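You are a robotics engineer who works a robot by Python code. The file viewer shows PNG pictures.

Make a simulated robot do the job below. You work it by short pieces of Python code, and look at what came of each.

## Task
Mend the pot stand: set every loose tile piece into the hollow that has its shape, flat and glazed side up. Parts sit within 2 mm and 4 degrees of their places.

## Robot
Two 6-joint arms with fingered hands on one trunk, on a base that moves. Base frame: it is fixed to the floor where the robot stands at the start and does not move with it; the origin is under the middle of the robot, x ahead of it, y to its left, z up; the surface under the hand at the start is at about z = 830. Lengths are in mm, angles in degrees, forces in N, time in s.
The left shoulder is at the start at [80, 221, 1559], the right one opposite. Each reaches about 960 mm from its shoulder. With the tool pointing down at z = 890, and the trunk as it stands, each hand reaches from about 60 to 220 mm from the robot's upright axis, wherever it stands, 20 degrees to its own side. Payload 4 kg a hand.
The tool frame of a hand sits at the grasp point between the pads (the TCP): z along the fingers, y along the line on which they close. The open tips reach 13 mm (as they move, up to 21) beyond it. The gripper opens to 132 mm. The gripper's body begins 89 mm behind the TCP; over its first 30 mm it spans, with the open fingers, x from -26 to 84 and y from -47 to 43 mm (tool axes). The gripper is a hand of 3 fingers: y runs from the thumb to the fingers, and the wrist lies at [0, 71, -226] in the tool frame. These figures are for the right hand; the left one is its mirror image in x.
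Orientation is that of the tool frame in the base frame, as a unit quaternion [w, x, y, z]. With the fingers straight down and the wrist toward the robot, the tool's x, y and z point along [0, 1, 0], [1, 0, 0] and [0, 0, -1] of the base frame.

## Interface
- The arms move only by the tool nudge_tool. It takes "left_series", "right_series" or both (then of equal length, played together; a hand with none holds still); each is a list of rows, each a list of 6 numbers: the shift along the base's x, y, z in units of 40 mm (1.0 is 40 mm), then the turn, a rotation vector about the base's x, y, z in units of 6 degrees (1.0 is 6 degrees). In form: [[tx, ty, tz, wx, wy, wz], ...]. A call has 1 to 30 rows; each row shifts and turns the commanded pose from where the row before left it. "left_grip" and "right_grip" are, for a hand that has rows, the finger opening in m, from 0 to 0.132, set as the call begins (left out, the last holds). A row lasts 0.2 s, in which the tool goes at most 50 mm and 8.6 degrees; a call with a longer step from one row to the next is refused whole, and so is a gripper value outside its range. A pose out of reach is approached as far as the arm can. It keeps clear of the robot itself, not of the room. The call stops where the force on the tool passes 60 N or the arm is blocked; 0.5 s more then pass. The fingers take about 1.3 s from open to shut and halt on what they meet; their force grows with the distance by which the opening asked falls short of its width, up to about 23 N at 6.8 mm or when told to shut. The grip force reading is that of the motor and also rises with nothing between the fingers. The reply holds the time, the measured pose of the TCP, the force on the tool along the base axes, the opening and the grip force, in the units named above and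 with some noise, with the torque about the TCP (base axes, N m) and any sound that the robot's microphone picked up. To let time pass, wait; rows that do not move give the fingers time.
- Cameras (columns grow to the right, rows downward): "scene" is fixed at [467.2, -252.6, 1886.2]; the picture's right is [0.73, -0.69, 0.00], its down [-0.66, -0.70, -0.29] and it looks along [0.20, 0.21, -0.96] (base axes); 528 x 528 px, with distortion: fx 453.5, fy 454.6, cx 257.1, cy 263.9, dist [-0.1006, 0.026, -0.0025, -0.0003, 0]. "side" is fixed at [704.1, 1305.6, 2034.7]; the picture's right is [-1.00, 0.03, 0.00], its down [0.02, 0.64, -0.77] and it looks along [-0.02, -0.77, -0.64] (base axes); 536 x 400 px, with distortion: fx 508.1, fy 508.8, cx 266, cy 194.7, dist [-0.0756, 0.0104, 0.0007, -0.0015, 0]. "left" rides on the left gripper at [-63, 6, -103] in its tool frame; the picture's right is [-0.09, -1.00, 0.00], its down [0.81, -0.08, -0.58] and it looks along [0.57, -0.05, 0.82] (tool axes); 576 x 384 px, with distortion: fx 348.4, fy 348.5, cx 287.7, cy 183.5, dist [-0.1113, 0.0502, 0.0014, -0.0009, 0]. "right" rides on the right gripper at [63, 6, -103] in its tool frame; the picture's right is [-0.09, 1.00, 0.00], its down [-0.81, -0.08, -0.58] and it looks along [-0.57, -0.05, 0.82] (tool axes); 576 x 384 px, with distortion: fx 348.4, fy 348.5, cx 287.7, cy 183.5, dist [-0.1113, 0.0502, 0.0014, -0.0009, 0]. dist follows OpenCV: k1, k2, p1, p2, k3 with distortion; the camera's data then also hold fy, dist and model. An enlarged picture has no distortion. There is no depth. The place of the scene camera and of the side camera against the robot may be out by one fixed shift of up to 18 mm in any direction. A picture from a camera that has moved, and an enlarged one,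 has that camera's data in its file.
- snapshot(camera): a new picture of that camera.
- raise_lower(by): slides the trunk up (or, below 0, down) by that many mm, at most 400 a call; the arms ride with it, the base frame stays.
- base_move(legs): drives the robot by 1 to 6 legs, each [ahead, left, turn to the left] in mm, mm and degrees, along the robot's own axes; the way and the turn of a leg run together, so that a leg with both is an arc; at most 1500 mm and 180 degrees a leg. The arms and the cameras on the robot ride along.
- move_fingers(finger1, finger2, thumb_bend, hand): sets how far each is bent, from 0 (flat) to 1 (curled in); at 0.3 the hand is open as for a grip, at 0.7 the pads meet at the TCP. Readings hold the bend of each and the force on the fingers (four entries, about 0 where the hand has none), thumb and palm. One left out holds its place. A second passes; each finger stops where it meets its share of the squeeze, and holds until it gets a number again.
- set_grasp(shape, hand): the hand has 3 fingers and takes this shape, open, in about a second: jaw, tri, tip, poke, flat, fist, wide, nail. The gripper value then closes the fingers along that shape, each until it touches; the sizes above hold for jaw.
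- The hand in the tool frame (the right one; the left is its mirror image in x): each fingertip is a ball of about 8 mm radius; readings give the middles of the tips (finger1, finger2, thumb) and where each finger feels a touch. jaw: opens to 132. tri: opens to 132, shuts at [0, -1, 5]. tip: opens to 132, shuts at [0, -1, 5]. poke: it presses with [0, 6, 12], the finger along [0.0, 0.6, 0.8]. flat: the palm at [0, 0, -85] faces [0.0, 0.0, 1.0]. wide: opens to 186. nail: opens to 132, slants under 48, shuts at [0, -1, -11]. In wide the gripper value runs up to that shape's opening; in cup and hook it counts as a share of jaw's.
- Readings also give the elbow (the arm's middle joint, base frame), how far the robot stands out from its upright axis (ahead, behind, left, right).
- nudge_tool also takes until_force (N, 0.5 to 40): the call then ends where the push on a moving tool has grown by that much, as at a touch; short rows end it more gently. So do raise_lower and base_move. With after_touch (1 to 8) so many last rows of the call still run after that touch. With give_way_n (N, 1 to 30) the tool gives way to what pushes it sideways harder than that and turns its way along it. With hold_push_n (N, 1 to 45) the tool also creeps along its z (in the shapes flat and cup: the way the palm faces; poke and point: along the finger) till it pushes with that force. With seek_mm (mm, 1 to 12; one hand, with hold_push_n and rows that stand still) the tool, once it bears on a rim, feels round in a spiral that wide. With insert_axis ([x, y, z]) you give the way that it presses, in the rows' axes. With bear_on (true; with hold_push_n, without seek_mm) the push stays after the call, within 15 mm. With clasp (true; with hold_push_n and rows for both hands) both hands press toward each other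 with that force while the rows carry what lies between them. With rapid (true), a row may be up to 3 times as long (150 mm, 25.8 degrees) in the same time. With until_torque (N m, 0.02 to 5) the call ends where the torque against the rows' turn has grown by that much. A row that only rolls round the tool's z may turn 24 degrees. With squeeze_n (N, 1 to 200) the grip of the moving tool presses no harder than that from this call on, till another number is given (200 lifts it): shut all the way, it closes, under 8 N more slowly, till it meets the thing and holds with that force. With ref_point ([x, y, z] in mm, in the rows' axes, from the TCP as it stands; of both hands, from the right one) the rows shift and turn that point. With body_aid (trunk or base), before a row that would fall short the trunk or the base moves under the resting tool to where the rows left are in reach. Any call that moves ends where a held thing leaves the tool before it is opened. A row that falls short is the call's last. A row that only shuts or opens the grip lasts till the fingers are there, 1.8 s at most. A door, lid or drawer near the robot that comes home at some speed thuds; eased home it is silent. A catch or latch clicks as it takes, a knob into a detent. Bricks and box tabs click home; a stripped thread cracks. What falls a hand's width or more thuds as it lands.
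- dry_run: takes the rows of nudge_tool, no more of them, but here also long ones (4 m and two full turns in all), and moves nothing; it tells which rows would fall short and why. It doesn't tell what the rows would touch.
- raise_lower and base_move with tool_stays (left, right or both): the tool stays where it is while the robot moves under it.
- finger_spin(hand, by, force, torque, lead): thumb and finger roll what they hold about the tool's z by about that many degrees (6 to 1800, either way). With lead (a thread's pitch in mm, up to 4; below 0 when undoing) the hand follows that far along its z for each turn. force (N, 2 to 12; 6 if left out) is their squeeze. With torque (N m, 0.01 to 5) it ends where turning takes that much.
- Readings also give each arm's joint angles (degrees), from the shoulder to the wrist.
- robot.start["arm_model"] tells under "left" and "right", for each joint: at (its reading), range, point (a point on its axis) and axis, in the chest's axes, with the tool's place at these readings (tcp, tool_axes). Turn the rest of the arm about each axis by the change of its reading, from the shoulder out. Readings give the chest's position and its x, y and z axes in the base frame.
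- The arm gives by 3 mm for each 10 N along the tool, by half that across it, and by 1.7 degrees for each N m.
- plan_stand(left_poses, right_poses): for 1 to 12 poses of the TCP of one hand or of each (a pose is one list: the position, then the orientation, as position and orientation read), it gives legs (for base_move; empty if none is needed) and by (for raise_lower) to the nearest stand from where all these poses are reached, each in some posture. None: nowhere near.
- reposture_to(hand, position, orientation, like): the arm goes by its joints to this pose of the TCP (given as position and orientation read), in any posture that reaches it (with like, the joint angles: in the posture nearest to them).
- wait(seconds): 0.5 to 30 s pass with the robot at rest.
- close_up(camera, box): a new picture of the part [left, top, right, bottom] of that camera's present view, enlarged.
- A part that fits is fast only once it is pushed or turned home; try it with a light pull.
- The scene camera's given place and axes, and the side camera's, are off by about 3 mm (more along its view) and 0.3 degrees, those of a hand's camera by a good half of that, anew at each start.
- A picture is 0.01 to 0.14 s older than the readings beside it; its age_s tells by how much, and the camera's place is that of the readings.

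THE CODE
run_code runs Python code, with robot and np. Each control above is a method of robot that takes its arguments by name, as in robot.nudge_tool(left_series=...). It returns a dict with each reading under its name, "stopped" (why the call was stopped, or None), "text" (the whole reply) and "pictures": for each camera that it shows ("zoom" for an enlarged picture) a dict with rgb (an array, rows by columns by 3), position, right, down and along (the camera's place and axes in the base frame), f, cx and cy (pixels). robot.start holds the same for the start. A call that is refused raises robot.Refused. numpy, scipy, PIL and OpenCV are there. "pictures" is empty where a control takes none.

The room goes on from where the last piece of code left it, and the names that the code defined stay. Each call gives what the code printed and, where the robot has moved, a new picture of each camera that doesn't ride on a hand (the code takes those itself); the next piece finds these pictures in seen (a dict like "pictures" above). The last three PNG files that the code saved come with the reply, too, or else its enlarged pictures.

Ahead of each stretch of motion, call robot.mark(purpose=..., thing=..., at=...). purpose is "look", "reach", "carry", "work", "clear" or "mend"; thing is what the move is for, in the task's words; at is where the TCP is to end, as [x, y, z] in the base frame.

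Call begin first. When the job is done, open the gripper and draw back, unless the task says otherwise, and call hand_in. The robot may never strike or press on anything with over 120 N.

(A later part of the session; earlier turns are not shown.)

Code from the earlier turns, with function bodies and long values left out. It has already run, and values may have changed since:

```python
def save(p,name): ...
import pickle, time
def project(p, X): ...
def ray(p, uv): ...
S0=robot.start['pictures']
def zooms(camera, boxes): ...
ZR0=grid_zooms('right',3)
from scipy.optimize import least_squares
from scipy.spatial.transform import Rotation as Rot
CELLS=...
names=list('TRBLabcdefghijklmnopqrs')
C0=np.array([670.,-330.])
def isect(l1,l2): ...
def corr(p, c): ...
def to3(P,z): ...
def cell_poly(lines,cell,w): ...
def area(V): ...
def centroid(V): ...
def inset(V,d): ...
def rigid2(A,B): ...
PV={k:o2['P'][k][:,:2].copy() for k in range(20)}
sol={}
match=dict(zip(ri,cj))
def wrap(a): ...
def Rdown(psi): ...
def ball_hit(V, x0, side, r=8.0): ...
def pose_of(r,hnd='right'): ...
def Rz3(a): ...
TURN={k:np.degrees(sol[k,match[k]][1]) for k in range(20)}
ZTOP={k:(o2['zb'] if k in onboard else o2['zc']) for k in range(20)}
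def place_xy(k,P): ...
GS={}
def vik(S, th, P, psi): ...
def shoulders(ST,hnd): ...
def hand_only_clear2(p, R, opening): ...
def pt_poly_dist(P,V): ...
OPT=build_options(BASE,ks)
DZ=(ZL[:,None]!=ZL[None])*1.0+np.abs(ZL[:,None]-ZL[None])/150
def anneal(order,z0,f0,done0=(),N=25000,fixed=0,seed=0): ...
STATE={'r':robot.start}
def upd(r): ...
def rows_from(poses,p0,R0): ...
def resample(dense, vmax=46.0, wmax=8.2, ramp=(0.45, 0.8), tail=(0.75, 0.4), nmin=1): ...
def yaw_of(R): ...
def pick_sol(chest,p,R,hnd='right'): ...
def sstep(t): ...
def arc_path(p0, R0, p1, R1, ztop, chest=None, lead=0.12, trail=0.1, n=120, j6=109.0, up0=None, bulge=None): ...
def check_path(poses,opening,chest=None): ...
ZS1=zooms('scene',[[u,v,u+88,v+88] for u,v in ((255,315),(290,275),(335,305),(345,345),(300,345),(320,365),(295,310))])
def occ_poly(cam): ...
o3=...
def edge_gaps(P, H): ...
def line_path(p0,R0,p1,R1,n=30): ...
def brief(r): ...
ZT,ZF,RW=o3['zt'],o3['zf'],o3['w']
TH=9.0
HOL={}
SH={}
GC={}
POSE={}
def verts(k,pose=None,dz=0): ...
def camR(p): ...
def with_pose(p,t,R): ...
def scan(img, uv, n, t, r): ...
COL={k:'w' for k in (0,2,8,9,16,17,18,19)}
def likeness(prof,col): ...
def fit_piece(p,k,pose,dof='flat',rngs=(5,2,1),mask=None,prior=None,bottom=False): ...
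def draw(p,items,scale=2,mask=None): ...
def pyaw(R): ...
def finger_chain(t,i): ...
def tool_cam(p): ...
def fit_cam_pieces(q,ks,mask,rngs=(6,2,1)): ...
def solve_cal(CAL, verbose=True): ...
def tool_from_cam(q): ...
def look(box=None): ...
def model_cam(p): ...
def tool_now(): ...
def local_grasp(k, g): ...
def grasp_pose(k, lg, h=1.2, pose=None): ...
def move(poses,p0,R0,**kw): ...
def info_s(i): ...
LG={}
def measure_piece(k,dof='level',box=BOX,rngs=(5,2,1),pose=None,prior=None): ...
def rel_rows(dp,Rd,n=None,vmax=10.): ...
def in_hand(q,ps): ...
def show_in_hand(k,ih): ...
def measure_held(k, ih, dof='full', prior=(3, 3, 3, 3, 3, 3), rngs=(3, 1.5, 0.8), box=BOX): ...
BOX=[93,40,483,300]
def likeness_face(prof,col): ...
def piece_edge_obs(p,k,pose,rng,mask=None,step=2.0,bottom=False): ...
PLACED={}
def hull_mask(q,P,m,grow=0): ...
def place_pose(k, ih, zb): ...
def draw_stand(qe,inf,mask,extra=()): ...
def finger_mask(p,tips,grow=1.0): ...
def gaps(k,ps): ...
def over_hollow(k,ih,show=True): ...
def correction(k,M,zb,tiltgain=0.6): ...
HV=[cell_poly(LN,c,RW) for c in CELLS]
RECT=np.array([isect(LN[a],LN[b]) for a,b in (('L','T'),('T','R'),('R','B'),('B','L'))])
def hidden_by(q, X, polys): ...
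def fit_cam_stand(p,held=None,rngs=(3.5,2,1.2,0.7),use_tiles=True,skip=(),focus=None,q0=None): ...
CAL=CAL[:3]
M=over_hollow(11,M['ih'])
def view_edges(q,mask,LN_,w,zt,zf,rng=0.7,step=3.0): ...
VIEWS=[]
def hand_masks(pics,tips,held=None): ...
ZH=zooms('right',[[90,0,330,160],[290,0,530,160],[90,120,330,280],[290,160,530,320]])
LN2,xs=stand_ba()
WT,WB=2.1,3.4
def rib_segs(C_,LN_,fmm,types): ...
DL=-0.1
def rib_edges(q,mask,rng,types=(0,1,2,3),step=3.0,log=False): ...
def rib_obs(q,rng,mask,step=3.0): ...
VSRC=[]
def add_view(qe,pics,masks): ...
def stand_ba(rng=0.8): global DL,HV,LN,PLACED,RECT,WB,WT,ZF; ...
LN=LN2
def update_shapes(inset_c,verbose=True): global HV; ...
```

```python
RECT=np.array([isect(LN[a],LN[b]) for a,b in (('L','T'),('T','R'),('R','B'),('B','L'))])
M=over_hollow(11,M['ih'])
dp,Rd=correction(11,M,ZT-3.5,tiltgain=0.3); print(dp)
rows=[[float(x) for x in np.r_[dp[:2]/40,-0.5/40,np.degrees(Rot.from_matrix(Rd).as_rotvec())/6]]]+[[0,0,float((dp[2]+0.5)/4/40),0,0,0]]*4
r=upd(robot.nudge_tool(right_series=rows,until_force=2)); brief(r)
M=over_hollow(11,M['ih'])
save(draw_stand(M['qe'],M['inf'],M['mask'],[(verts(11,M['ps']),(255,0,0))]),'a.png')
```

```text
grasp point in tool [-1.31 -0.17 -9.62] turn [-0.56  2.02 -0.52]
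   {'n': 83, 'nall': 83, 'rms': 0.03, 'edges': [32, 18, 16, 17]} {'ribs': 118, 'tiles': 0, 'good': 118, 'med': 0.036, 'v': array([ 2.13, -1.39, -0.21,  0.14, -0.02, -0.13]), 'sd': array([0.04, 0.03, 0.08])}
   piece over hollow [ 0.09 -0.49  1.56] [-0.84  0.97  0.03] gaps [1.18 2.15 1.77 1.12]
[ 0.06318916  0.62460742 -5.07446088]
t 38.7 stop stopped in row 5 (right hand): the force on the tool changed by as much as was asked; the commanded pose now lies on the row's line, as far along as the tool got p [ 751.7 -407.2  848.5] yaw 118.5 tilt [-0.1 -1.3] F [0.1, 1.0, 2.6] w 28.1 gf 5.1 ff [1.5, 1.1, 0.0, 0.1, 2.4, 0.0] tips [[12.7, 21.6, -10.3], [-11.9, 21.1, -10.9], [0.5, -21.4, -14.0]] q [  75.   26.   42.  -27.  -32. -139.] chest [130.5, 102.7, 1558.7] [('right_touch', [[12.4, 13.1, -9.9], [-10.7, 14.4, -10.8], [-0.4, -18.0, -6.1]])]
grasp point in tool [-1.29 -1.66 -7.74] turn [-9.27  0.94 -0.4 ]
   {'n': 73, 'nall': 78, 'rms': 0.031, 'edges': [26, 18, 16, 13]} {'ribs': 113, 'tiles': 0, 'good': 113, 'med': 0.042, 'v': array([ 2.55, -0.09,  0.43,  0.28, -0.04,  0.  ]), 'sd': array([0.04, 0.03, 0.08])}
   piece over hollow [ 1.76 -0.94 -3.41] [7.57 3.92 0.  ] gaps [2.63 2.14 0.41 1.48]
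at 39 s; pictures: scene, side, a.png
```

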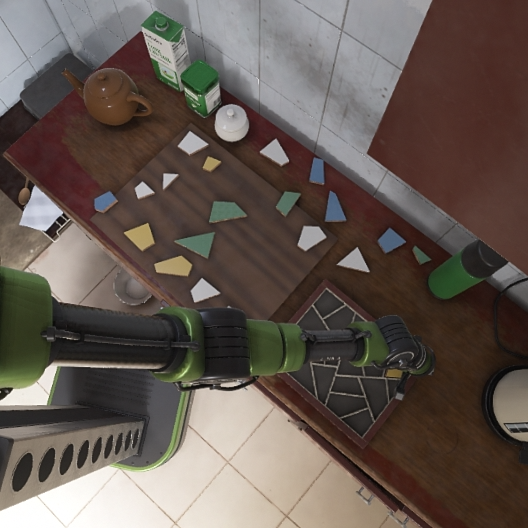

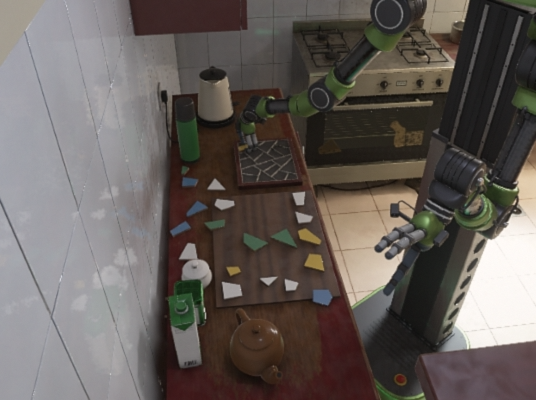

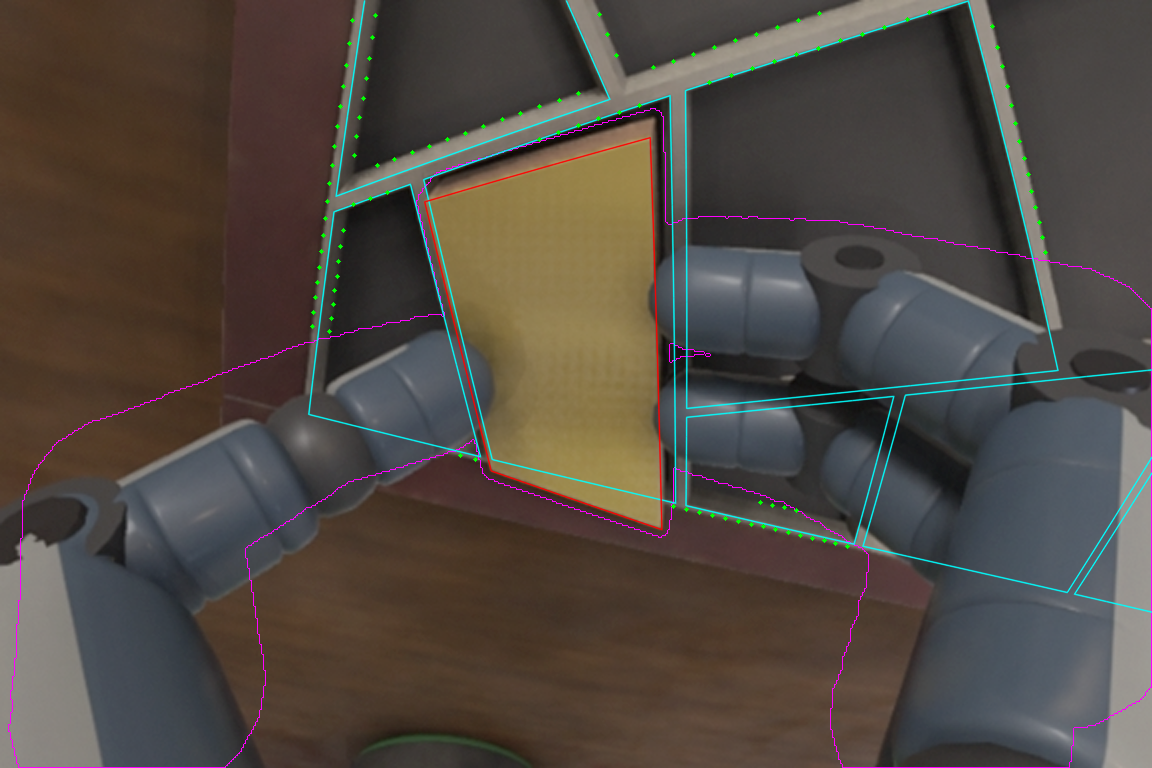

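```python
robot.mark(purpose='clear',thing='yellow trapezoid tile piece',at=[751.7,-407.2,868.])
r=upd(robot.nudge_tool(right_series=[[0,0,0.01,0,0,0],[0,0,0.02,0,0,0],[0,0,0.12,0,0,0],[0,0,0.25,0,0,0],[0,0,0.1,0,0,0]],right_grip=0.042)); brief(r)
def check_seat(k,show=True,pose=None):
    pic=look(); m0=finger_mask(pic,STATE['r']['right_fingertips'],2.0); ps0=pose or (np.r_[GC[k],ZF+TH],np.eye(3)); PLACED[k]=ps0
    qe,inf,mask=fit_cam_stand(pic,None,skip=(k,),focus=GC[k])
    uv=project(qe,verts(k,ps0)); c=(uv.min(0)+uv.max(0))/2; w=min(max(np.ptp(uv[:,0])+50,(np.ptp(uv[:,1])+50)*1.5),576); u0=np.clip(c[0]-w/2,0,576-w); v0=np.clip(c[1]-w/3,0,384-w/1.5)
    z=look([int(u0),int(v0),int(u0+w),int(v0+w/1.5)]); qz=with_pose(z,qe['position'],camR(qe)); m=finger_mask(z,STATE['r']['right_fingertips'],1.5)
    psf,i1=fit_piece(qz,k,ps0,'full',mask=m,rngs=(4,2,1,0.7),prior=(3,3,3,5,5,5)); ps,i2=fit_piece(qz,k,(np.r_[psf[0][:2],ZF+TH],np.eye(3)),'flat',mask=m,rngs=(2,1,0.7))
    PLACED[k]=ps
    if show:
        print('  stand',info_s(inf)); print('  free fit',np.round(psf[0]-np.r_[GC[k],ZF+TH],2),np.round(np.degrees(Rot.from_matrix(psf[1]).as_rotvec()),2),'corner heights',np.round(verts(k,psf)[:,2]-ZF-TH,1),info_s(i1))
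        print('  flat fit',np.round(ps[0][:2]-GC[k],2),round(pyaw(ps[1]),2),'gaps',np.round(gaps(k,ps),2),info_s(i2))
    save(draw(qz,[(verts(k,ps),(255,0,0))],2),'seat.png')
    return dict(pic=pic,qe=qe,ps=ps,psf=psf,inf=inf,mask=mask)
Cs=check_seat(11); CAL.append((Cs['pic'],Cs['qe'],pose_of(STATE['r'])))
```

```text
t 40.8 stop None p [ 751.7 -407.7  867.1] yaw 118.5 tilt [-0.1 -1.3] F [0.1, 0.4, 0.1] w 41.5 gf 0.1 ff [0.0, 0.0, 0.0, 0.1, 0.0, 0.1] tips [[12.3, 29.3, -11.2], [-12.5, 29.2, -11.8], [0.6, -29.8, -11.9]] q [  75.   24.   49.  -24.  -36. -142.] chest [130.9, 102.3, 1558.7] []
  stand {'ribs': 121, 'tiles': 0, 'good': 119, 'med': 0.073, 'v': array([ 1.01, -0.33,  0.89,  0.06, -0.24, -0.18]), 'sd': array([0.07, 0.06, 0.08])}
  free fit [ 0.86  0.42 -0.48] [ 0.24 -0.02 -0.03] corner heights [-0.6 -0.5 -0.3 -0.5] {'n': 95, 'nall': 95, 'rms': 0.027, 'edges': [16, 37, 16, 26]}
  flat fit [0.67 0.36] -0.01 gaps [2.39 1.64 0.94 1.63] {'n': 95, 'nall': 95, 'rms': 0.08, 'edges': [16, 37, 16, 26]}
at 41 s; pictures: scene, side, seat.png
```

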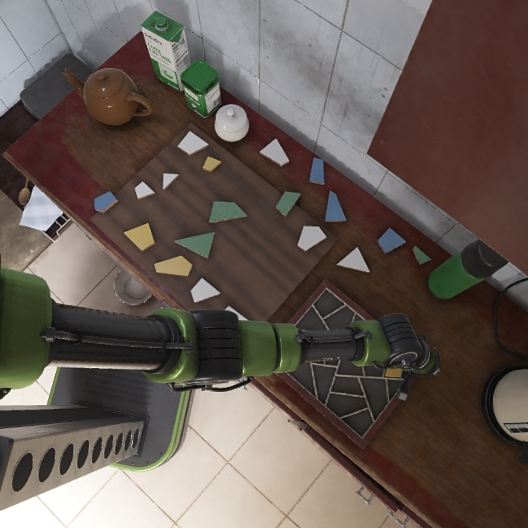

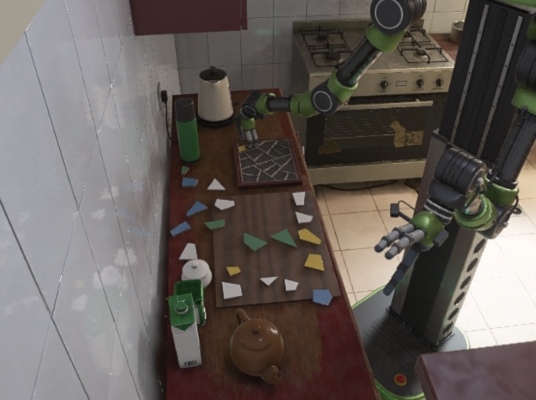

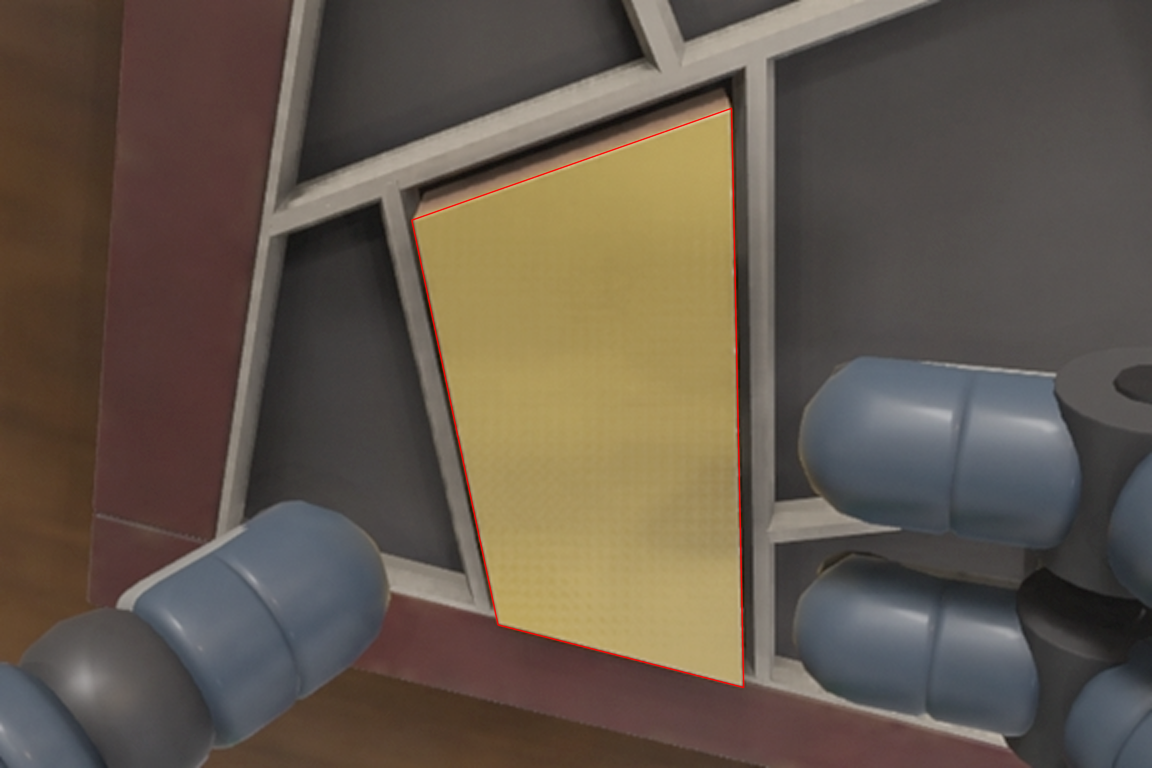

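```python
ZH=zooms('right',[[0,0,240,160],[170,0,410,160],[336,0,576,160],[90,120,330,280],[290,160,530,320]])
add_view(Cs['qe'],ZH,hand_masks(ZH,STATE['r']['right_fingertips']))
v=solve_cal(CAL)
def grasp_eval(V,psi,off):
    c=centroid(V); A=Rdown(psi)[:2,:2]; Vl=(V-c)@A-[off,0]
    hs=[ball_hit(Vl,12,1,7.5),ball_hit(Vl,-12,1,7.5),ball_hit(Vl,0,-1,8.5)]
    if any(x is None or x[3]<0 for x in hs): return None
    ang=[np.degrees(np.arctan2(x[2][0],abs(x[2][1]))) for x in hs]
    lam=np.degrees(np.arctan(np.linspace(0,3.5,50))); ff=np.maximum(np.abs(ang[0]-lam),np.abs(ang[1]+lam)).min()
    yf=(hs[0][0]+hs[1][0])/2; mid=(yf+hs[2][0])/2
    return dict(psi=psi,off=off,ang=ang,ff=ff,ft=abs(ang[2]),fric=max(ff,abs(ang[2])),margin=min(x[4] for x in hs),width=yf-hs[2][0]-16,dy=hs[0][0]-hs[1][0],
                ctr=c+A@[off,mid],edges=[x[3] for x in hs],tips=np.array([c+A@[off+xx,x[0]] for xx,x in zip((12,-12,0),hs)]),straddle=hs[0][3]!=hs[1][3])
def gcost(g):
    wo=g['width']+abs(g['dy'])
    return g['ft']/3.5+g['ff']/7+max(0,g['ff']-14)/3+abs(g['off'])/5+abs(g['dy'])/6+max(0,7-g['margin'])/2+(0 if wo<43 else 1.0 if wo<46 else 2.0)+(max(abs(g['ang'][0]),abs(g['ang'][1]))>62)*0.7
def refresh_piece(k):
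    X=verts(k); 
    if k==13:
        t,R=POSE[13]; n_=R[:,2]; ax=np.cross(n_,[0,0,1]); X=Rot.from_rotvec(ax/np.linalg.norm(ax)*np.arccos(n_[2])).apply(X-t)+t
    PV[k]=X[:,:2]; th,t,e=rigid2(PV[k],SH[k]+GC[k]); sol[k,match[k]]=(e,th,t,1.5,HOL[k]); TURN[k]=np.degrees(th); L=[]
    for psi in range(-180,180,2):
        for off in np.arange(-11,11.1,1.0):
            g=grasp_eval(PV[k],psi,off)
            if g and g['ff']<22 and g['ft']<14 and g['margin']>3.5 and abs(g['dy'])<10 and g['width']>10: g['cost']=gcost(g); L.append(g)
    fam={}
    for g in L:
        key=(tuple(g['edges']),g['psi']//4)
        if key not in fam or g['cost']<fam[key]['cost']: fam[key]=g
    GS[k]=sorted(fam.values(),key=lambda g:g['cost'])
    for g in GS[k]: g['cl']={'right':hand_only_clear2(np.r_[g['ctr'],ZTOP[k]+(-8 if g['width']<50 else 6)],Rdown(g['psi']),g['width']+14)}
for k in range(20):
    if k==11: continue
    X=o3['P'][k]; A_=to3(SH[k],0); Rr_,_=Rot.align_vectors(X-X.mean(0),A_-A_.mean(0)); POSE[k]=(X.mean(0)-Rr_.apply(A_.mean(0)),Rr_.as_matrix()); refresh_piece(k)
    fam={}
    for g in GS[k]: fam.setdefault(tuple(g['edges']),g)
    print(k,' | '.join('%s %d o%d w%.0f t%.0f f%.0f c%.1f cl%.0f'%('S' if g['straddle'] else 'F',g['psi'],g['off'],g['width'],g['ft'],g['ff'],g['cost'],g['cl']['right']) for g in list(fam.values())[:4]))
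```

```text
cal [ 2.25 -1.69 -0.39  0.09 -0.1  -0.03  1.22  0.04  0.79  0.04 -0.03 -0.01]
[[-0.17  1.05  0.96  0.06 -0.13 -0.06]
 [ 0.18 -0.76 -0.25  0.04 -0.   -0.03]
 [-0.42  0.   -0.53  0.   -0.07 -0.09]
 [ 0.9  -0.49 -0.38  0.07  0.33  0.13]
 [-0.2   0.41  0.69 -0.25 -0.11  0.04]]
0 F 8 o0 w52 t1 f0 c2.3 cl5 | F -172 o-3 w52 t0 f1 c2.9 cl15 | S 64 o-2 w54 t13 f9 c7.8 cl24 | F -90 o0 w53 t13 f13 c8.5 cl22
1 F 22 o-2 w35 t2 f0 c1.5 cl9 | S 78 o-2 w27 t13 f9 c5.3 cl21 | F -76 o-1 w30 t12 f13 c7.0 cl18 | F 104 o5 w28 t13 f12 c8.6 cl34
2 F 80 o0 w69 t2 f9 c4.5 cl2 | S 150 o-10 w48 t13 f10 c9.3 cl13 | F -2 o0 w44 t14 f15 c9.5 cl-49 | F 176 o0 w44 t13 f16 c9.7 cl14
3 F -54 o0 w32 t1 f10 c2.5 cl-43 | F 136 o0 w32 t0 f11 c2.5 cl-0 | F -146 o3 w66 t4 f1 c4.4 cl-20
4 F -42 o3 w36 t13 f16 c8.5 cl-1 | F 142 o-4 w35 t12 f17 c8.8 cl52 | S 56 o-1 w70 t8 f14 c9.2 cl-0 | S 168 o11 w44 t14 f9 c11.0 cl52
5 F -92 o0 w45 t4 f13 c6.1 cl-12 | F -12 o0 w54 t3 f14 c6.1 cl-41 | F 82 o0 w45 t7 f10 c6.3 cl8 | F 170 o0 w54 t12 f5 c7.2 cl18
6 F -12 o0 w21 t10 f14 c5.9 cl-58 | S -170 o8 w19 t8 f13 c6.1 cl-30 | F 170 o-5 w19 t12 f12 c7.0 cl-36 | S -36 o-10 w21 t14 f20 c12.0 cl-38
7 F 104 o0 w35 t0 f3 c0.8 cl112 | F -74 o0 w35 t1 f2 c0.9 cl73 | S -142 o-2 w55 t1 f15 c6.1 cl109 | S -6 o0 w59 t7 f13 c7.0 cl43
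8 S 80 o-2 w46 t0 f2 c2.9 cl125 | S 8 o0 w64 t1 f10 c4.0 cl81 | S -62 o10 w52 t0 f7 c5.2 cl102 | S -136 o-10 w56 t0 f1 c5.2 cl147
9 S 32 o0 w45 t1 f1 c1.4 cl58 | S 154 o-4 w52 t5 f5 c5.6 cl123 | S -92 o6 w52 t2 f8 c5.7 cl66
10 S -54 o1 w75 t0 f8 c4.1 cl102 | F 56 o0 w46 t2 f14 c5.4 cl119 | F -136 o0 w46 t2 f14 c5.4 cl120 | S 172 o0 w69 t7 f11 c7.1 cl139
12 S 126 o3 w73 t3 f3 c4.6 cl230 | S -118 o10 w51 t3 f9 c6.2 cl218 | S 8 o-10 w55 t11 f7 c8.8 cl210
13 S 176 o0 w51 t1 f0 c2.3 cl148 | S 24 o0 w51 t1 f11 c4.4 cl129 | S -38 o0 w52 t7 f10 c5.8 cl102 | F -94 o2 w45 t14 f3 c6.0 cl132
14 F 80 o0 w59 t1 f11 c4.4 cl214 | F -100 o1 w59 t11 f1 c6.1 cl232 | S 16 o3 w52 t13 f8 c7.5 cl213 | F -10 o0 w51 t13 f13 c8.5 cl204
15 S 38 o-10 w42 t1 f3 c2.8 cl258 | S -34 o-1 w80 t8 f6 c6.5 cl269 | S 120 o6 w77 t4 f11 c7.2 cl303 | F -128 o-3 w40 t13 f13 c7.9 cl291
16 S 58 o-1 w40 t8 f6 c3.3 cl298 | S -172 o-1 w46 t1 f13 c4.7 cl327 | S -38 o-6 w54 t14 f15 c10.8 cl305 | F -96 o0 w43 t13 f18 c11.0 cl322
17 F -84 o0 w69 t2 f2 c2.8 cl311 | F -4 o0 w37 t4 f13 c4.1 cl325 | F -176 o0 w37 t5 f12 c4.2 cl327
18 S 96 o-2 w21 t0 f6 c1.4 cl93 | S -140 o-5 w29 t3 f13 c4.6 cl95 | S -34 o6 w26 t7 f13 c6.1 cl58
19 S 60 o-1 w33 t9 f12 c4.8 cl104 | S -170 o2 w31 t7 f14 c4.9 cl117 | F -100 o0 w37 t13 f11 c6.0 cl111 | F -10 o0 w35 t13 f13 c6.5 cl85
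at 41 s; pictures: 219_zoom.png, 220_zoom.png, 221_zoom.png
```

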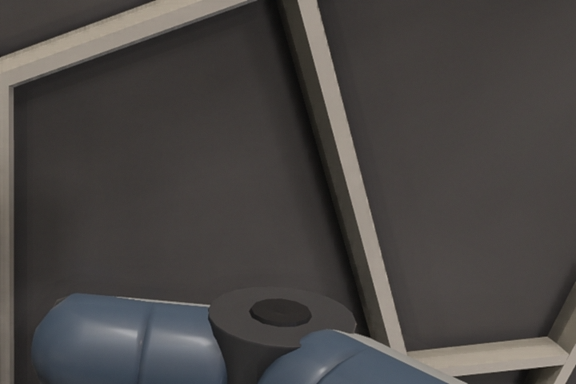

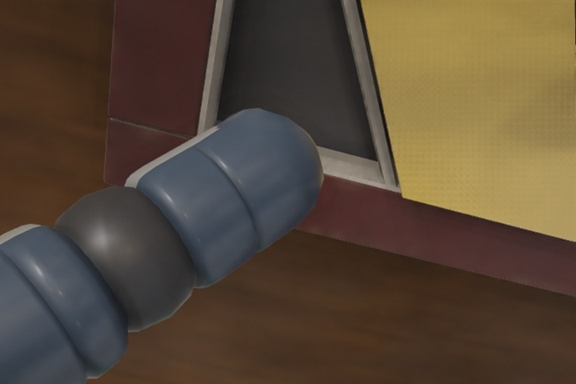

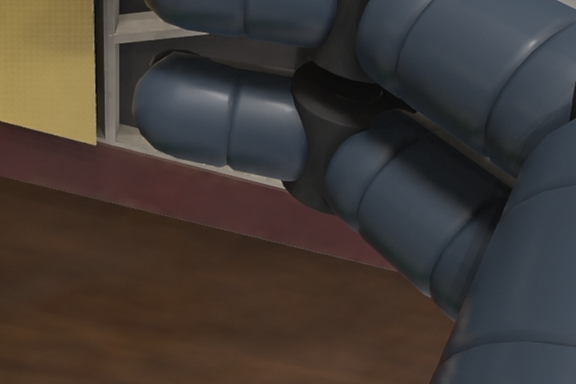

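```python
HC=np.r_[v[:3],np.radians(v[3:6])]; OFF=v[6:9].copy()
GOAL={k:SH[k]+GC[k] for k in range(20)}
BASES=[(124.8,100.3,35.8),(116,180,35.8)]; ZL=np.arange(1258.,1589,15)
def make_states():
    global STS,DZ
    STS=np.array([[*b,z] for b in BASES for z in ZL]); dz=np.abs(STS[:,None,3]-STS[None,:,3]); db=np.linalg.norm(STS[:,None,:2]-STS[None,:,:2],axis=2)
    DZ=(dz>0)*1.0+dz/150+(db>0)*3.0
make_states()
def tcp_dz(g): return -10 if g['width']<48 else 5
def build_options(ks,slack=3.0):
    OPT={}; S=shoulders(STS,'right'); th=STS[:,2:3]; S0_=S[0,0]
    for k in ks:
        G_=GS[k]; P1=np.array([np.r_[g['ctr'],ZTOP[k]+tcp_dz(g)]+OFF for g in G_]); ps=np.array([g['psi'] for g in G_],float)
        P2=np.array([np.r_[place_xy(k,g['ctr']),ZT+6+tcp_dz(g)]+OFF for g in G_])
        A=np.minimum(vik(S,th,P1,ps)[0],vik(S,th,P1+[0,0,25],ps)[0]+1)>0; B=np.minimum(vik(S,th,P2,ps+TURN[k])[0],vik(S,th,P2+[0,0,22],ps+TURN[k])[0]+1)>0
        c=np.array([g['cost']+max(0,10-g['cl']['right'])/3 for g in G_]); ok=A.any(0)&B.any(0); L=[]
        if not ok.any(): print('no way for',k); continue
        for j in np.argsort(c):
            if c[j]>c[ok].min()+slack: break
            if not ok[j]: continue
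            g=G_[j]; tp=place_xy(k,g['tips']); blk={m for m in range(20) if m!=k and min(pt_poly_dist(t,GOAL[m]) for t in tp)<6.0}
            def phi(p,psi):
                W=p+70.8*np.array([np.cos(np.radians(psi)),np.sin(np.radians(psi))]); return wrap(psi-np.degrees(np.arctan2(W[1]-S0_[1],W[0]-S0_[0])))
            L.append(dict(g=g,c=c[j],A=A[:,j],B=B[:,j],blk=blk,f1=phi(g['ctr'],g['psi']),f2=phi(place_xy(k,g['ctr']),g['psi']+TURN[k])))
        OPT[k]=L
    return OPT
def seq_cost(order,ch,s0,f0,done0=(),detail=False):
    tot=0; done=set(done0); f=f0; V=np.full(len(STS),1e3); V[s0]=0; hist=[]; wide=WIDE0
    for k in order:
        o_=OPT[k][ch[k]]; tot+=o_['c']+(BLK if o_['blk']&done else 0)+(abs(o_['f1']-f)+abs(o_['f2']-o_['f1']))/200; f=o_['f2']; done.add(k)
        w_=o_['g']['width']>=48; tot+=SHAPEC*(w_!=wide); wide=w_
        for m in (o_['A'],o_['B']):
            M_=V[:,None]+DZ
            if detail: hist.append(M_.argmin(0))
            V=np.where(m,M_.min(0),1e3)
    if detail:
        i=V.argmin(); zs=[]
        for hh in hist[::-1]: zs.append(i); i=hh[i]
        return tot+V.min(),zs[::-1]
    return tot+V.min()
def show_plan(best,s0,f0,done0=()):
    c,order,ch=best; _,zs=seq_cost(order,ch,s0,f0,done0,True); done=set(done0); print('cost',round(c,1))
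    for i,k in enumerate(order):
        o_=OPT[k][ch[k]]; g=o_['g']; st=lambda j:'%s%d'%('ABC'[j//len(ZL)],STS[j,3])
        print(k,'#%d'%ch[k],'S' if g['straddle'] else 'F','psi',g['psi'],'off',g['off'],'t%.0f f%.0f w%.0f c%.1f cl%.0f'%(g['ft'],g['ff'],g['width'],o_['c'],g['cl']['right']),'phi %.0f->%.0f'%(o_['f1'],o_['f2']),st(zs[2*i]),st(zs[2*i+1]),'over',sorted(o_['blk']),'BLOCKED' if o_['blk']&done else ''); done.add(k)
WIDE0=False; SHAPEC=1.5; BLK=2.0
ks=[k for k in range(20) if k not in (6,11)]; OPT=build_options(ks); ks=list(OPT); s0=int(np.argmin(np.abs(ZL-1558)))
t0=time.time(); best=min([anneal([7]+[k for k in ks if k!=7],s0,157,(11,),N=22000,fixed=1,seed=s) for s in (0,1)],key=lambda b:b[0]); print(time.time()-t0); show_plan(best,s0,157,(11,))
```

```text
44.20845317840576
cost 125.5
7 #0 F psi 104 off 0.0 t0 f3 w35 c0.8 cl112 phi 89->77 A1513 A1513 over [2, 15] 
12 #0 S psi 126 off 3.0 t3 f3 w73 c4.6 cl230 phi 88->-56 A1513 A1513 over [4, 13] 
10 #0 S psi -54 off 1.0 t0 f8 w75 c4.1 cl102 phi -66->-82 A1513 A1513 over [14, 16] 
17 #1 F psi -86 off 0.0 t0 f4 w69 c2.9 cl311 phi -59->66 A1513 A1513 over [4, 8, 9] 
0 #0 F psi -172 off -3.0 t0 f1 w52 c2.9 cl15 phi 146->-27 A1513 A1513 over [1, 8] 
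9 #0 S psi 32 off 0.0 t1 f1 w45 c1.4 cl58 phi 42->58 A1408 A1483 over [3, 5] 
5 #1 F psi 88 off 4.0 t13 f4 w44 c6.5 cl19 phi 97->105 A1333 A1333 over [8] 
3 #0 F psi 134 off 0.0 t2 f9 w32 c5.9 cl0 phi 122->-2 A1333 A1588 over [13, 17] BLOCKED
16 #0 S psi 58 off -1.0 t8 f6 w40 c3.3 cl298 phi 36->-61 A1588 A1498 over [15] 
8 #0 S psi 80 off -2.0 t0 f2 w46 c2.9 cl125 phi 76->-66 A1498 A1498 over [0, 5, 17] BLOCKED
18 #0 S psi 96 off -2.0 t0 f6 w21 c1.4 cl93 phi 48->137 A1498 A1498 over [10, 11] BLOCKED
4 #0 F psi 142 off -4.0 t12 f17 w35 c8.8 cl52 phi 139->-2 A1498 A1588 over [7, 12] BLOCKED
19 #0 S psi 60 off -1.0 t9 f12 w33 c4.8 cl104 phi 9->-170 B1588 B1588 over [13] 
15 #0 S psi 38 off -10.0 t1 f3 w42 c2.8 cl258 phi 6->-82 B1588 B1363 over [7, 16] BLOCKED
1 #3 F psi -76 off -1.0 t12 f13 w30 c7.0 cl18 phi -100->49 B1363 B1363 over [14] 
13 #0 S psi 176 off 0.0 t1 f0 w51 c2.3 cl148 phi 105->90 B1363 B1363 over [9, 12] BLOCKED
2 #0 F psi 88 off 0.0 t10 f1 w69 c5.1 cl11 phi 65->-91 B1363 B1363 over [0, 7] BLOCKED
14 #3 F psi -100 off 1.0 t11 f1 w59 c6.1 cl232 phi -142->-90 B1363 B1363 over [1, 10] BLOCKED
at 41 s; pictures: none, as the robot has not moved
```

```python
NAME={0:'large white tile piece at the far left',1:'small yellow tile piece',2:'white tile piece by the sugar bowl',3:'long blue tile piece by the wall',4:'blue wedge tile piece',5:'blue four-sided tile piece',6:'small green tile piece',7:'green tile piece on the board edge',8:'white five-sided tile piece',9:'large white triangular tile piece',10:'large green four-sided tile piece',11:'yellow trapezoid tile piece',12:'green triangular tile piece',13:'blue five-sided tile piece',14:'yellow four-sided tile piece',15:'yellow five-sided tile piece',16:'white four-sided tile piece',17:'white trapezoid tile piece',18:'small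 white triangular tile piece',19:'small white four-sided tile piece'}
JOB={}
def fl(x): return [float(v) for v in x]
def short(r):
    p,R=pose_of(r); e=np.degrees(Rot.from_matrix(R@Rdown(yaw_of(R)).T).as_rotvec())
    print(' t',r['t'],'STOP '+r['stopped'][:70] if r['stopped'] else '','p',p,'yaw %.1f'%yaw_of(R),np.round(e[:2],1),'F',r['right_force'],'w',r['right_gripper_width'],'ff',[r['right_finger forces'][i] for i in (0,1,4)],'tips',r['right_fingertips'],r.get('right_touch',''),[(k,v) for k,v in r.items() if 'sound' in k or 'heard' in k],'chest z',r['chest position'][2])
def travel(dense,p0,R0,opening,grip=None,minclear=4,vmax=46.,go=True):
    poses=resample(dense,vmax=vmax,tail=(0.7,0.3)); ck=check_path(poses,opening); print(' path',ck)
    assert ck['unreach']==0 and ck['margins'].min()>=0.5 and ck['clear']>minclear, 'path not good'
    rows=rows_from(poses,p0,R0); kw={}
    if len(rows)>29:
        for wm in (9.,10.,11.,12.,13.,14.):
            poses=resample(dense,vmax=vmax,wmax=wm,ramp=(0.35,0.65,0.85),tail=(0.8,0.5,0.22))
            if len(poses)<=29: break
        rows=rows_from(poses,p0,R0); kw['rapid']=True; print(' rapid',wm,len(rows))
    rows.append([0.]*6)
    if not go: return robot.dry_run(right_series=rows)['text']
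    if grip is not None: kw['right_grip']=float(grip)/1000
    r=upd(robot.nudge_tool(right_series=rows,**kw)); short(r); return r
def tip_depth(r=None):
    t=np.array((r or STATE['r'])['right_fingertips']); return t[:,2].max()+10.3
def reach(k,g,opening=None,depth=None,lean=None,lift=32,hover=8,bulge=None,go=True,h=None,minclear=4):
    lg=local_grasp(k,g); LG[k]=lg; opening=opening or round(g['width']+abs(g['dy'])+11)
    if depth is None: depth=-1.2 if (STATE['r']['right_shape']=='nail' and opening<=48) else 14.5
    pg,Rg=grasp_pose(k,lg,h=0); pg=pg+Rg[:,2]*(13-depth)
    if lean is not None: Rl=Rot.from_rotvec(np.radians(lean)).as_matrix(); c=pg+Rg[:,2]*(depth-9); pg=c+Rl@(pg-c); Rg=Rl@Rg
    JOB.update(k=k,opening=opening,lean=lean); p0,R0=tool_now(); p1=pg+OFF+[0,0,9+hover]
    ztop=max(p0[2],p1[2],ZT+3.5+lift+max(depth,tip_depth())-10)
    if go: robot.mark(purpose='reach',thing=NAME[k],at=fl(pg+OFF))
    return travel(arc_path(p0,R0,p1,Rg,ztop,bulge=bulge),p0,R0,opening,grip=opening,go=go,minclear=minclear)
def sight(k,rngs=(6,3,1.5,0.8)):
    q,m,ps,info=measure_piece(k,'level',box=[63,0,513,300],rngs=rngs); pt,Rt=tool_from_cam(q)
    print(' piece moved by',np.round(ps[0]-POSE[k][0],1),round(wrap(pyaw(ps[1])-pyaw(POSE[k][1])),1),info_s(info))
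    save(draw(q,[(verts(k,ps),(255,0,0))],2,m),'sight.png'); JOB.update(ps=ps,pt=pt,Rt=Rt,info=info)
    return info['n']>=25 and info['n']>0.7*info['nall'] and sum(e>=4 for e in info['edges'])>=3
def pinch(k,push=3,squeeze=5,extra=4,shift=(0,0,0)):
    ps,pt,Rt=JOB['ps'],JOB['pt'],JOB['Rt']; depth=tip_depth(); pg,Rg=grasp_pose(k,LG[k],h=0,pose=ps); pg=pg+Rg[:,2]*(13-depth)
    if JOB['lean'] is not None: Rl=Rot.from_rotvec(np.radians(JOB['lean'])).as_matrix(); c=pg+Rg[:,2]*(depth-9); pg=c+Rl@(pg-c); Rg=Rl@Rg
    dp=pg+np.array(shift)-pt; print(' down',np.round(dp,1)); assert np.linalg.norm(dp[:2])<7 and -45<dp[2]<0
    rv=np.degrees(Rot.from_matrix(Rg@Rt.T).as_rotvec()); d=dp[2]+3
    rows=[fl(np.r_[dp[:2]*0.7/40,d*0.25/40,rv*0.7/6]),fl(np.r_[dp[:2]*0.3/40,d*0.4/40,rv*0.3/6]),[0,0,float(d*0.35/40),0,0,0]]+[[0,0,-1.5/40,0,0,0]]*int(np.ceil((3+extra)/1.5))
    r=upd(robot.nudge_tool(right_series=rows,until_force=push)); short(r)
    r=upd(robot.nudge_tool(right_series=[[0,0,0,0,0,0]],right_grip=0.0,squeeze_n=squeeze,hold_push_n=push)); short(r)
    q,m,ps3,info=measure_piece(k,'level',pose=ps,box=BOX); ih=in_hand(q,ps3); show_in_hand(k,ih); JOB['ih0']=ih
    tq,m,ih,info=measure_held(k,ih,box=BOX); show_in_hand(k,ih); print('  ',info_s(info)); JOB['ih']=ih; JOB['ih0f']=ih
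    save(draw(tq,[(verts(k,ih),(255,0,0))],2,m),'held.png')
def lift(k,dz=12,side=(0,0)):
    robot.mark(purpose='carry',thing=NAME[k],at=fl(place_pose(k,JOB['ih'],ZT)[0]+OFF))
    r=upd(robot.nudge_tool(right_series=[[0,0,0.1,0,0,0],[side[0]/40,side[1]/40,(dz-4)/40,0,0,0]])); short(r)
    tq,m,ih,info=measure_held(k,JOB['ih'],box=BOX,rngs=(5,3,1.5,0.8)); show_in_hand(k,ih); print('  ',info_s(info))
    slip=np.degrees(Rot.from_matrix(ih[1]@JOB['ih'][1].T).magnitude()); JOB['ih']=ih
    save(draw(tq,[(verts(k,ih),(255,0,0))],2,m),'held.png'); return slip<4.5 and info['n']>25 and min(r['right_finger forces'][i] for i in (0,1,4))>0.5
def carry(k,hover=10,lift=28,bulge=None,go=True,minclear=4):
    p1,R1=place_pose(k,JOB['ih'],ZT+hover); p0,R0=tool_now(); p1=p1+OFF
    return travel(arc_path(p0,R0,p1,R1,max(p1[2]-hover+lift,p0[2]),bulge=bulge),p0,R0,LG[k]['w'],go=go,minclear=minclear)
def release_height(k,ih):
    pt,Rt=place_pose(k,ih,ZT); T=np.array(STATE['r']['right_fingertips'])@Rt.T+pt; z=ZT-1.2; what=[]
    for i,t in enumerate(T):
        zi=ZT-1.2; low=(t[2]-ZT)-(10.0 if i<2 else 11.0)       # how far the nail stands above the piece's underside
        if min(pt_poly_dist(t,HOL[j]) for j in range(20))>-3.0: zi=ZT+0.4-min(low,1)
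        dmin=min([pt_poly_dist(t,verts(j,PLACED[j])[:,:2]) for j in PLACED if j!=k]+[99])
        if dmin<4: zi=ZF+TH+0.4-min(low,1)
        elif dmin<8: zi=max(zi,ZF+TH-9+np.sqrt(81-dmin**2)-1)
        what.append(round(float(zi-ZT),1)); z=max(z,zi)
    return z,what
def lower(k,tol=0.55):
    M=over_hollow(k,JOB['ih']); JOB['ih']=M['ih']; CAL.append((M['pic'],M['qe'],pose_of(STATE['r']))); JOB['M']=M
    save(draw_stand(M['qe'],M['inf'],M['mask'],[(verts(k,M['ps']),(255,0,0))]),'over.png')
    assert M['inf']['good']>45 and M['inf']['good']>0.7*(M['inf']['ribs']+M['inf']['tiles']) and M['info']['n']>25, 'fit is poor'
    zr,what=release_height(k,M['ih']); print(' release at',round(zr-ZT,1),what); JOB['zr']=zr
    dp,Rd=correction(k,M,max(zr,ZT)+1.6,tiltgain=0.7); assert np.linalg.norm(dp[:2])<9
    r=upd(robot.nudge_tool(right_series=rel_rows(dp,Rd,3)+[[0.]*6])); short(r)
    M=over_hollow(k,M['ih']); JOB['ih']=M['ih']; JOB['M']=M
    dp,Rd=correction(k,M,zr,tiltgain=0.0); rv=np.degrees(Rot.from_matrix(Rd).as_rotvec())
    if dp[2]<-0.8 or np.linalg.norm(dp[:2])>tol or abs(rv[2])>0.5:
        dz=min(dp[2],0); rows=[fl(np.r_[dp[:2]/40,dz*0.25/40,rv/6])]+[[0,0,float(dz*0.375/40),0,0,0]]*2
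        r=upd(robot.nudge_tool(right_series=rows,until_force=1.8)); short(r); M=over_hollow(k,M['ih']); JOB['ih']=M['ih']; JOB['M']=M
    save(draw_stand(M['qe'],M['inf'],M['mask'],[(verts(k,M['ps']),(255,0,0))]),'over.png')
    return gaps(k,M['ps']).min()
def let_go(k,up=19,more=11):
    p,R=pose_of(STATE['r']); robot.mark(purpose='clear',thing=NAME[k],at=fl(p+[0,0,up])); w=STATE['r']['right_gripper_width']+more+3
    r=upd(robot.nudge_tool(right_series=[[0,0,0.005,0,0,0],[0,0,0.015,0,0,0],[0,0,0.12,0,0,0],[0,0,(up-9.6)/40,0,0,0],[0,0,0.1,0,0,0]],right_grip=float(w)/1000)); short(r)
    Cs=check_seat(k); JOB['Cs']=Cs; CAL.append((Cs['pic'],Cs['qe'],pose_of(STATE['r'])))
    add_view(Cs['qe'],[Cs['pic']],hand_masks([Cs['pic']],STATE['r']['right_fingertips']))
o_=OPT[7][0]; print(STS[o_['A']&o_['B']][:,[1,3]].tolist())
reach(7,o_['g']); print(sight(7))
```

```text
[[100.3, 1378.0], [100.3, 1393.0], [100.3, 1408.0], [100.3, 1423.0], [100.3, 1438.0], [100.3, 1453.0], [100.3, 1468.0], [100.3, 1483.0], [100.3, 1498.0], [100.3, 1513.0], [100.3, 1528.0], [180.0, 1303.0], [180.0, 1318.0], [180.0, 1333.0], [180.0, 1348.0], [180.0, 1363.0], [180.0, 1378.0], [180.0, 1393.0], [180.0, 1408.0], [180.0, 1423.0], [180.0, 1438.0], [180.0, 1453.0], [180.0, 1468.0], [180.0, 1483.0], [180.0, 1498.0], [180.0, 1513.0], [180.0, 1528.0]]
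 path {'n': 13, 'unreach': 0, 'margins': array([ 35.,  81.,  22., 120.,  41.,  32.]), 'clear': np.float64(95.0), 'tilt': np.float64(1.3)}
 t 44.1  p [851.3  40.9 853.5] yaw 103.8 [-0.2  0.1] F [0.7, 0.1, -0.8] w 47.0 ff [0.1, 0.1, 0.0] tips [[11.4, 31.2, -10.6], [-12.1, 31.1, -11.3], [0.2, -33.4, -12.4]]  [] chest z 1559.9
 piece moved by [ 2.1  2.  -0.5] -0.1 {'n': 104, 'nall': 104, 'rms': 0.043, 'edges': [18, 34, 30, 22]}
True
at 44 s; pictures: scene, side, sight.png
```

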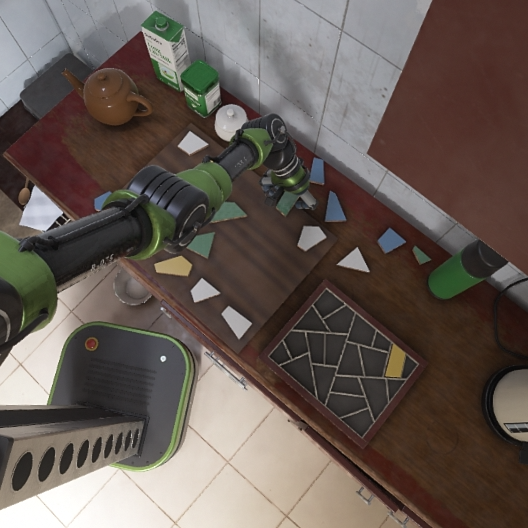

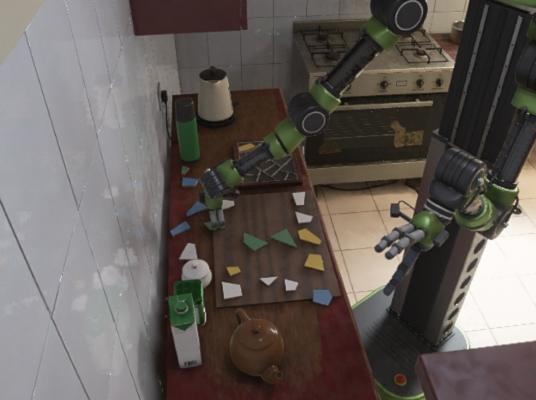

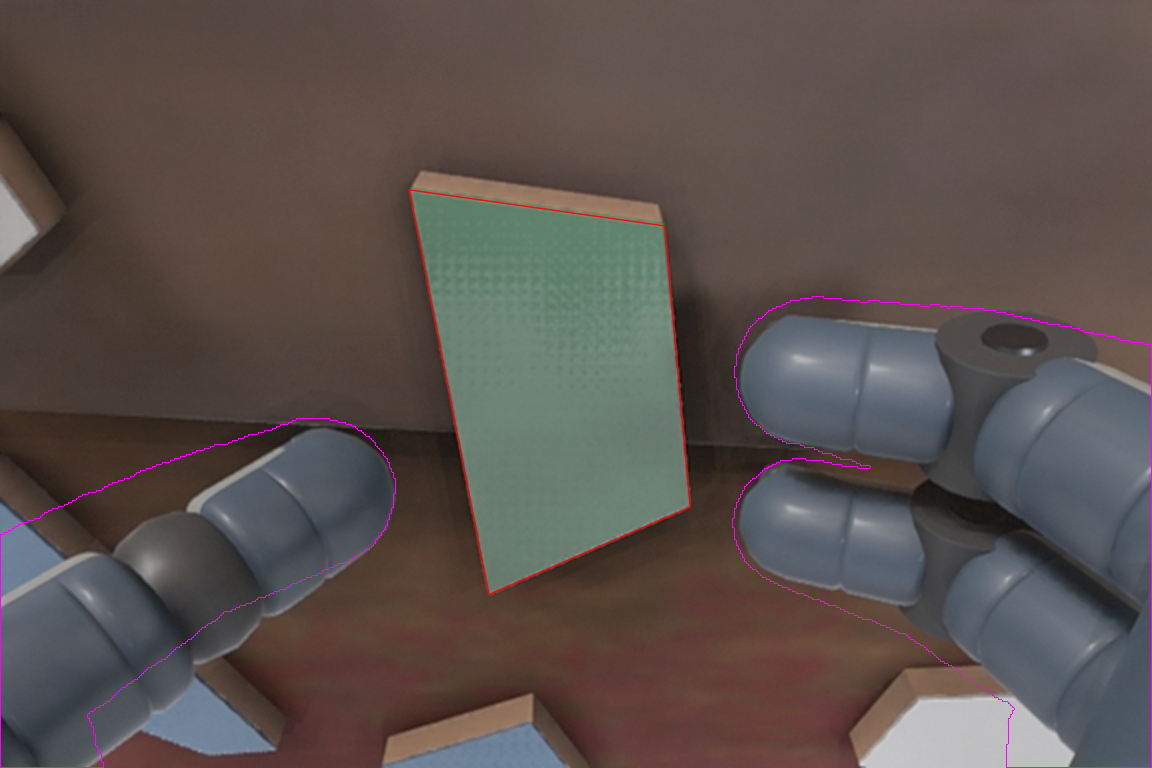

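```python
r=upd(robot.raise_lower(by=-45,tool_stays='right')); short(r)
if sight(7):
    pinch(7); print('lift ok',lift(7))
```

```text
t 45.7  p [851.3  40.4 853.6] yaw 103.8 [-0.2  0.1] F [0.4, -0.2, -0.1] w 47.0 ff [0.1, 0.0, 0.1] tips [[11.4, 31.2, -10.6], [-12.1, 31.1, -11.3], [0.2, -33.4, -12.4]]  [] chest z 1517.9
 piece moved by [1.2 0.6 0.1] -0.2 {'n': 104, 'nall': 104, 'rms': 0.038, 'edges': [18, 34, 30, 22]}
 down [  2.5  -0.8 -17. ]
 t 48.0 STOP stopped in row 8 (right hand): the force on the tool changed by as muc p [853.6  40.6 836.3] yaw 103.9 [ 0.  -0.2] F [0.3, -0.3, 0.5] w 46.9 ff [0.0, 0.0, 1.0] tips [[11.4, 31.2, -10.6], [-12.1, 31.1, -11.3], [0.2, -33.4, -12.4]] [None, None, [2.5, -33.5, -1.6]] [] chest z 1513.6
 t 50.0  p [853.4  40.5 835.9] yaw 103.9 [ 0.  -0.2] F [-0.7, -0.9, 3.4] w 31.2 ff [2.4, 2.6, 6.0] tips [[12.1, 23.1, -10.7], [-12.2, 24.5, -11.1], [0.2, -25.3, -11.9]] [[10.9, 15.8, -11.3], [-11.5, 16.1, -11.3], [0.4, -20.1, -8.5]] [] chest z 1513.6
grasp point in tool [ -0.1   -1.23 -10.41] turn [-0.01  0.1   1.1 ]
grasp point in tool [ -0.13  -1.24 -10.35] turn [ 0.04 -0.01  1.09]
   {'n': 79, 'nall': 79, 'rms': 0.029, 'edges': [18, 24, 30, 7]}
 t 50.8  p [852.3  39.1 846.1] yaw 103.9 [ 0.1 -0.1] F [-0.3, -0.8, -0.4] w 31.1 ff [2.0, 2.3, 4.2] tips [[12.1, 23.1, -10.7], [-12.2, 24.5, -11.1], [0.2, -25.3, -11.9]] [[11.2, 16.1, -10.2], [-12.3, 17.6, -9.9], [0.5, -18.5, -10.0]] [] chest z 1513.6
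grasp point in tool [-0.17 -1.31 -9.95] turn [ 0.1  -0.15  1.17]
   {'n': 79, 'nall': 79, 'rms': 0.028, 'edges': [18, 24, 30, 7]}
lift ok True
at 51 s; pictures: scene, side, sight.png, held.png
```

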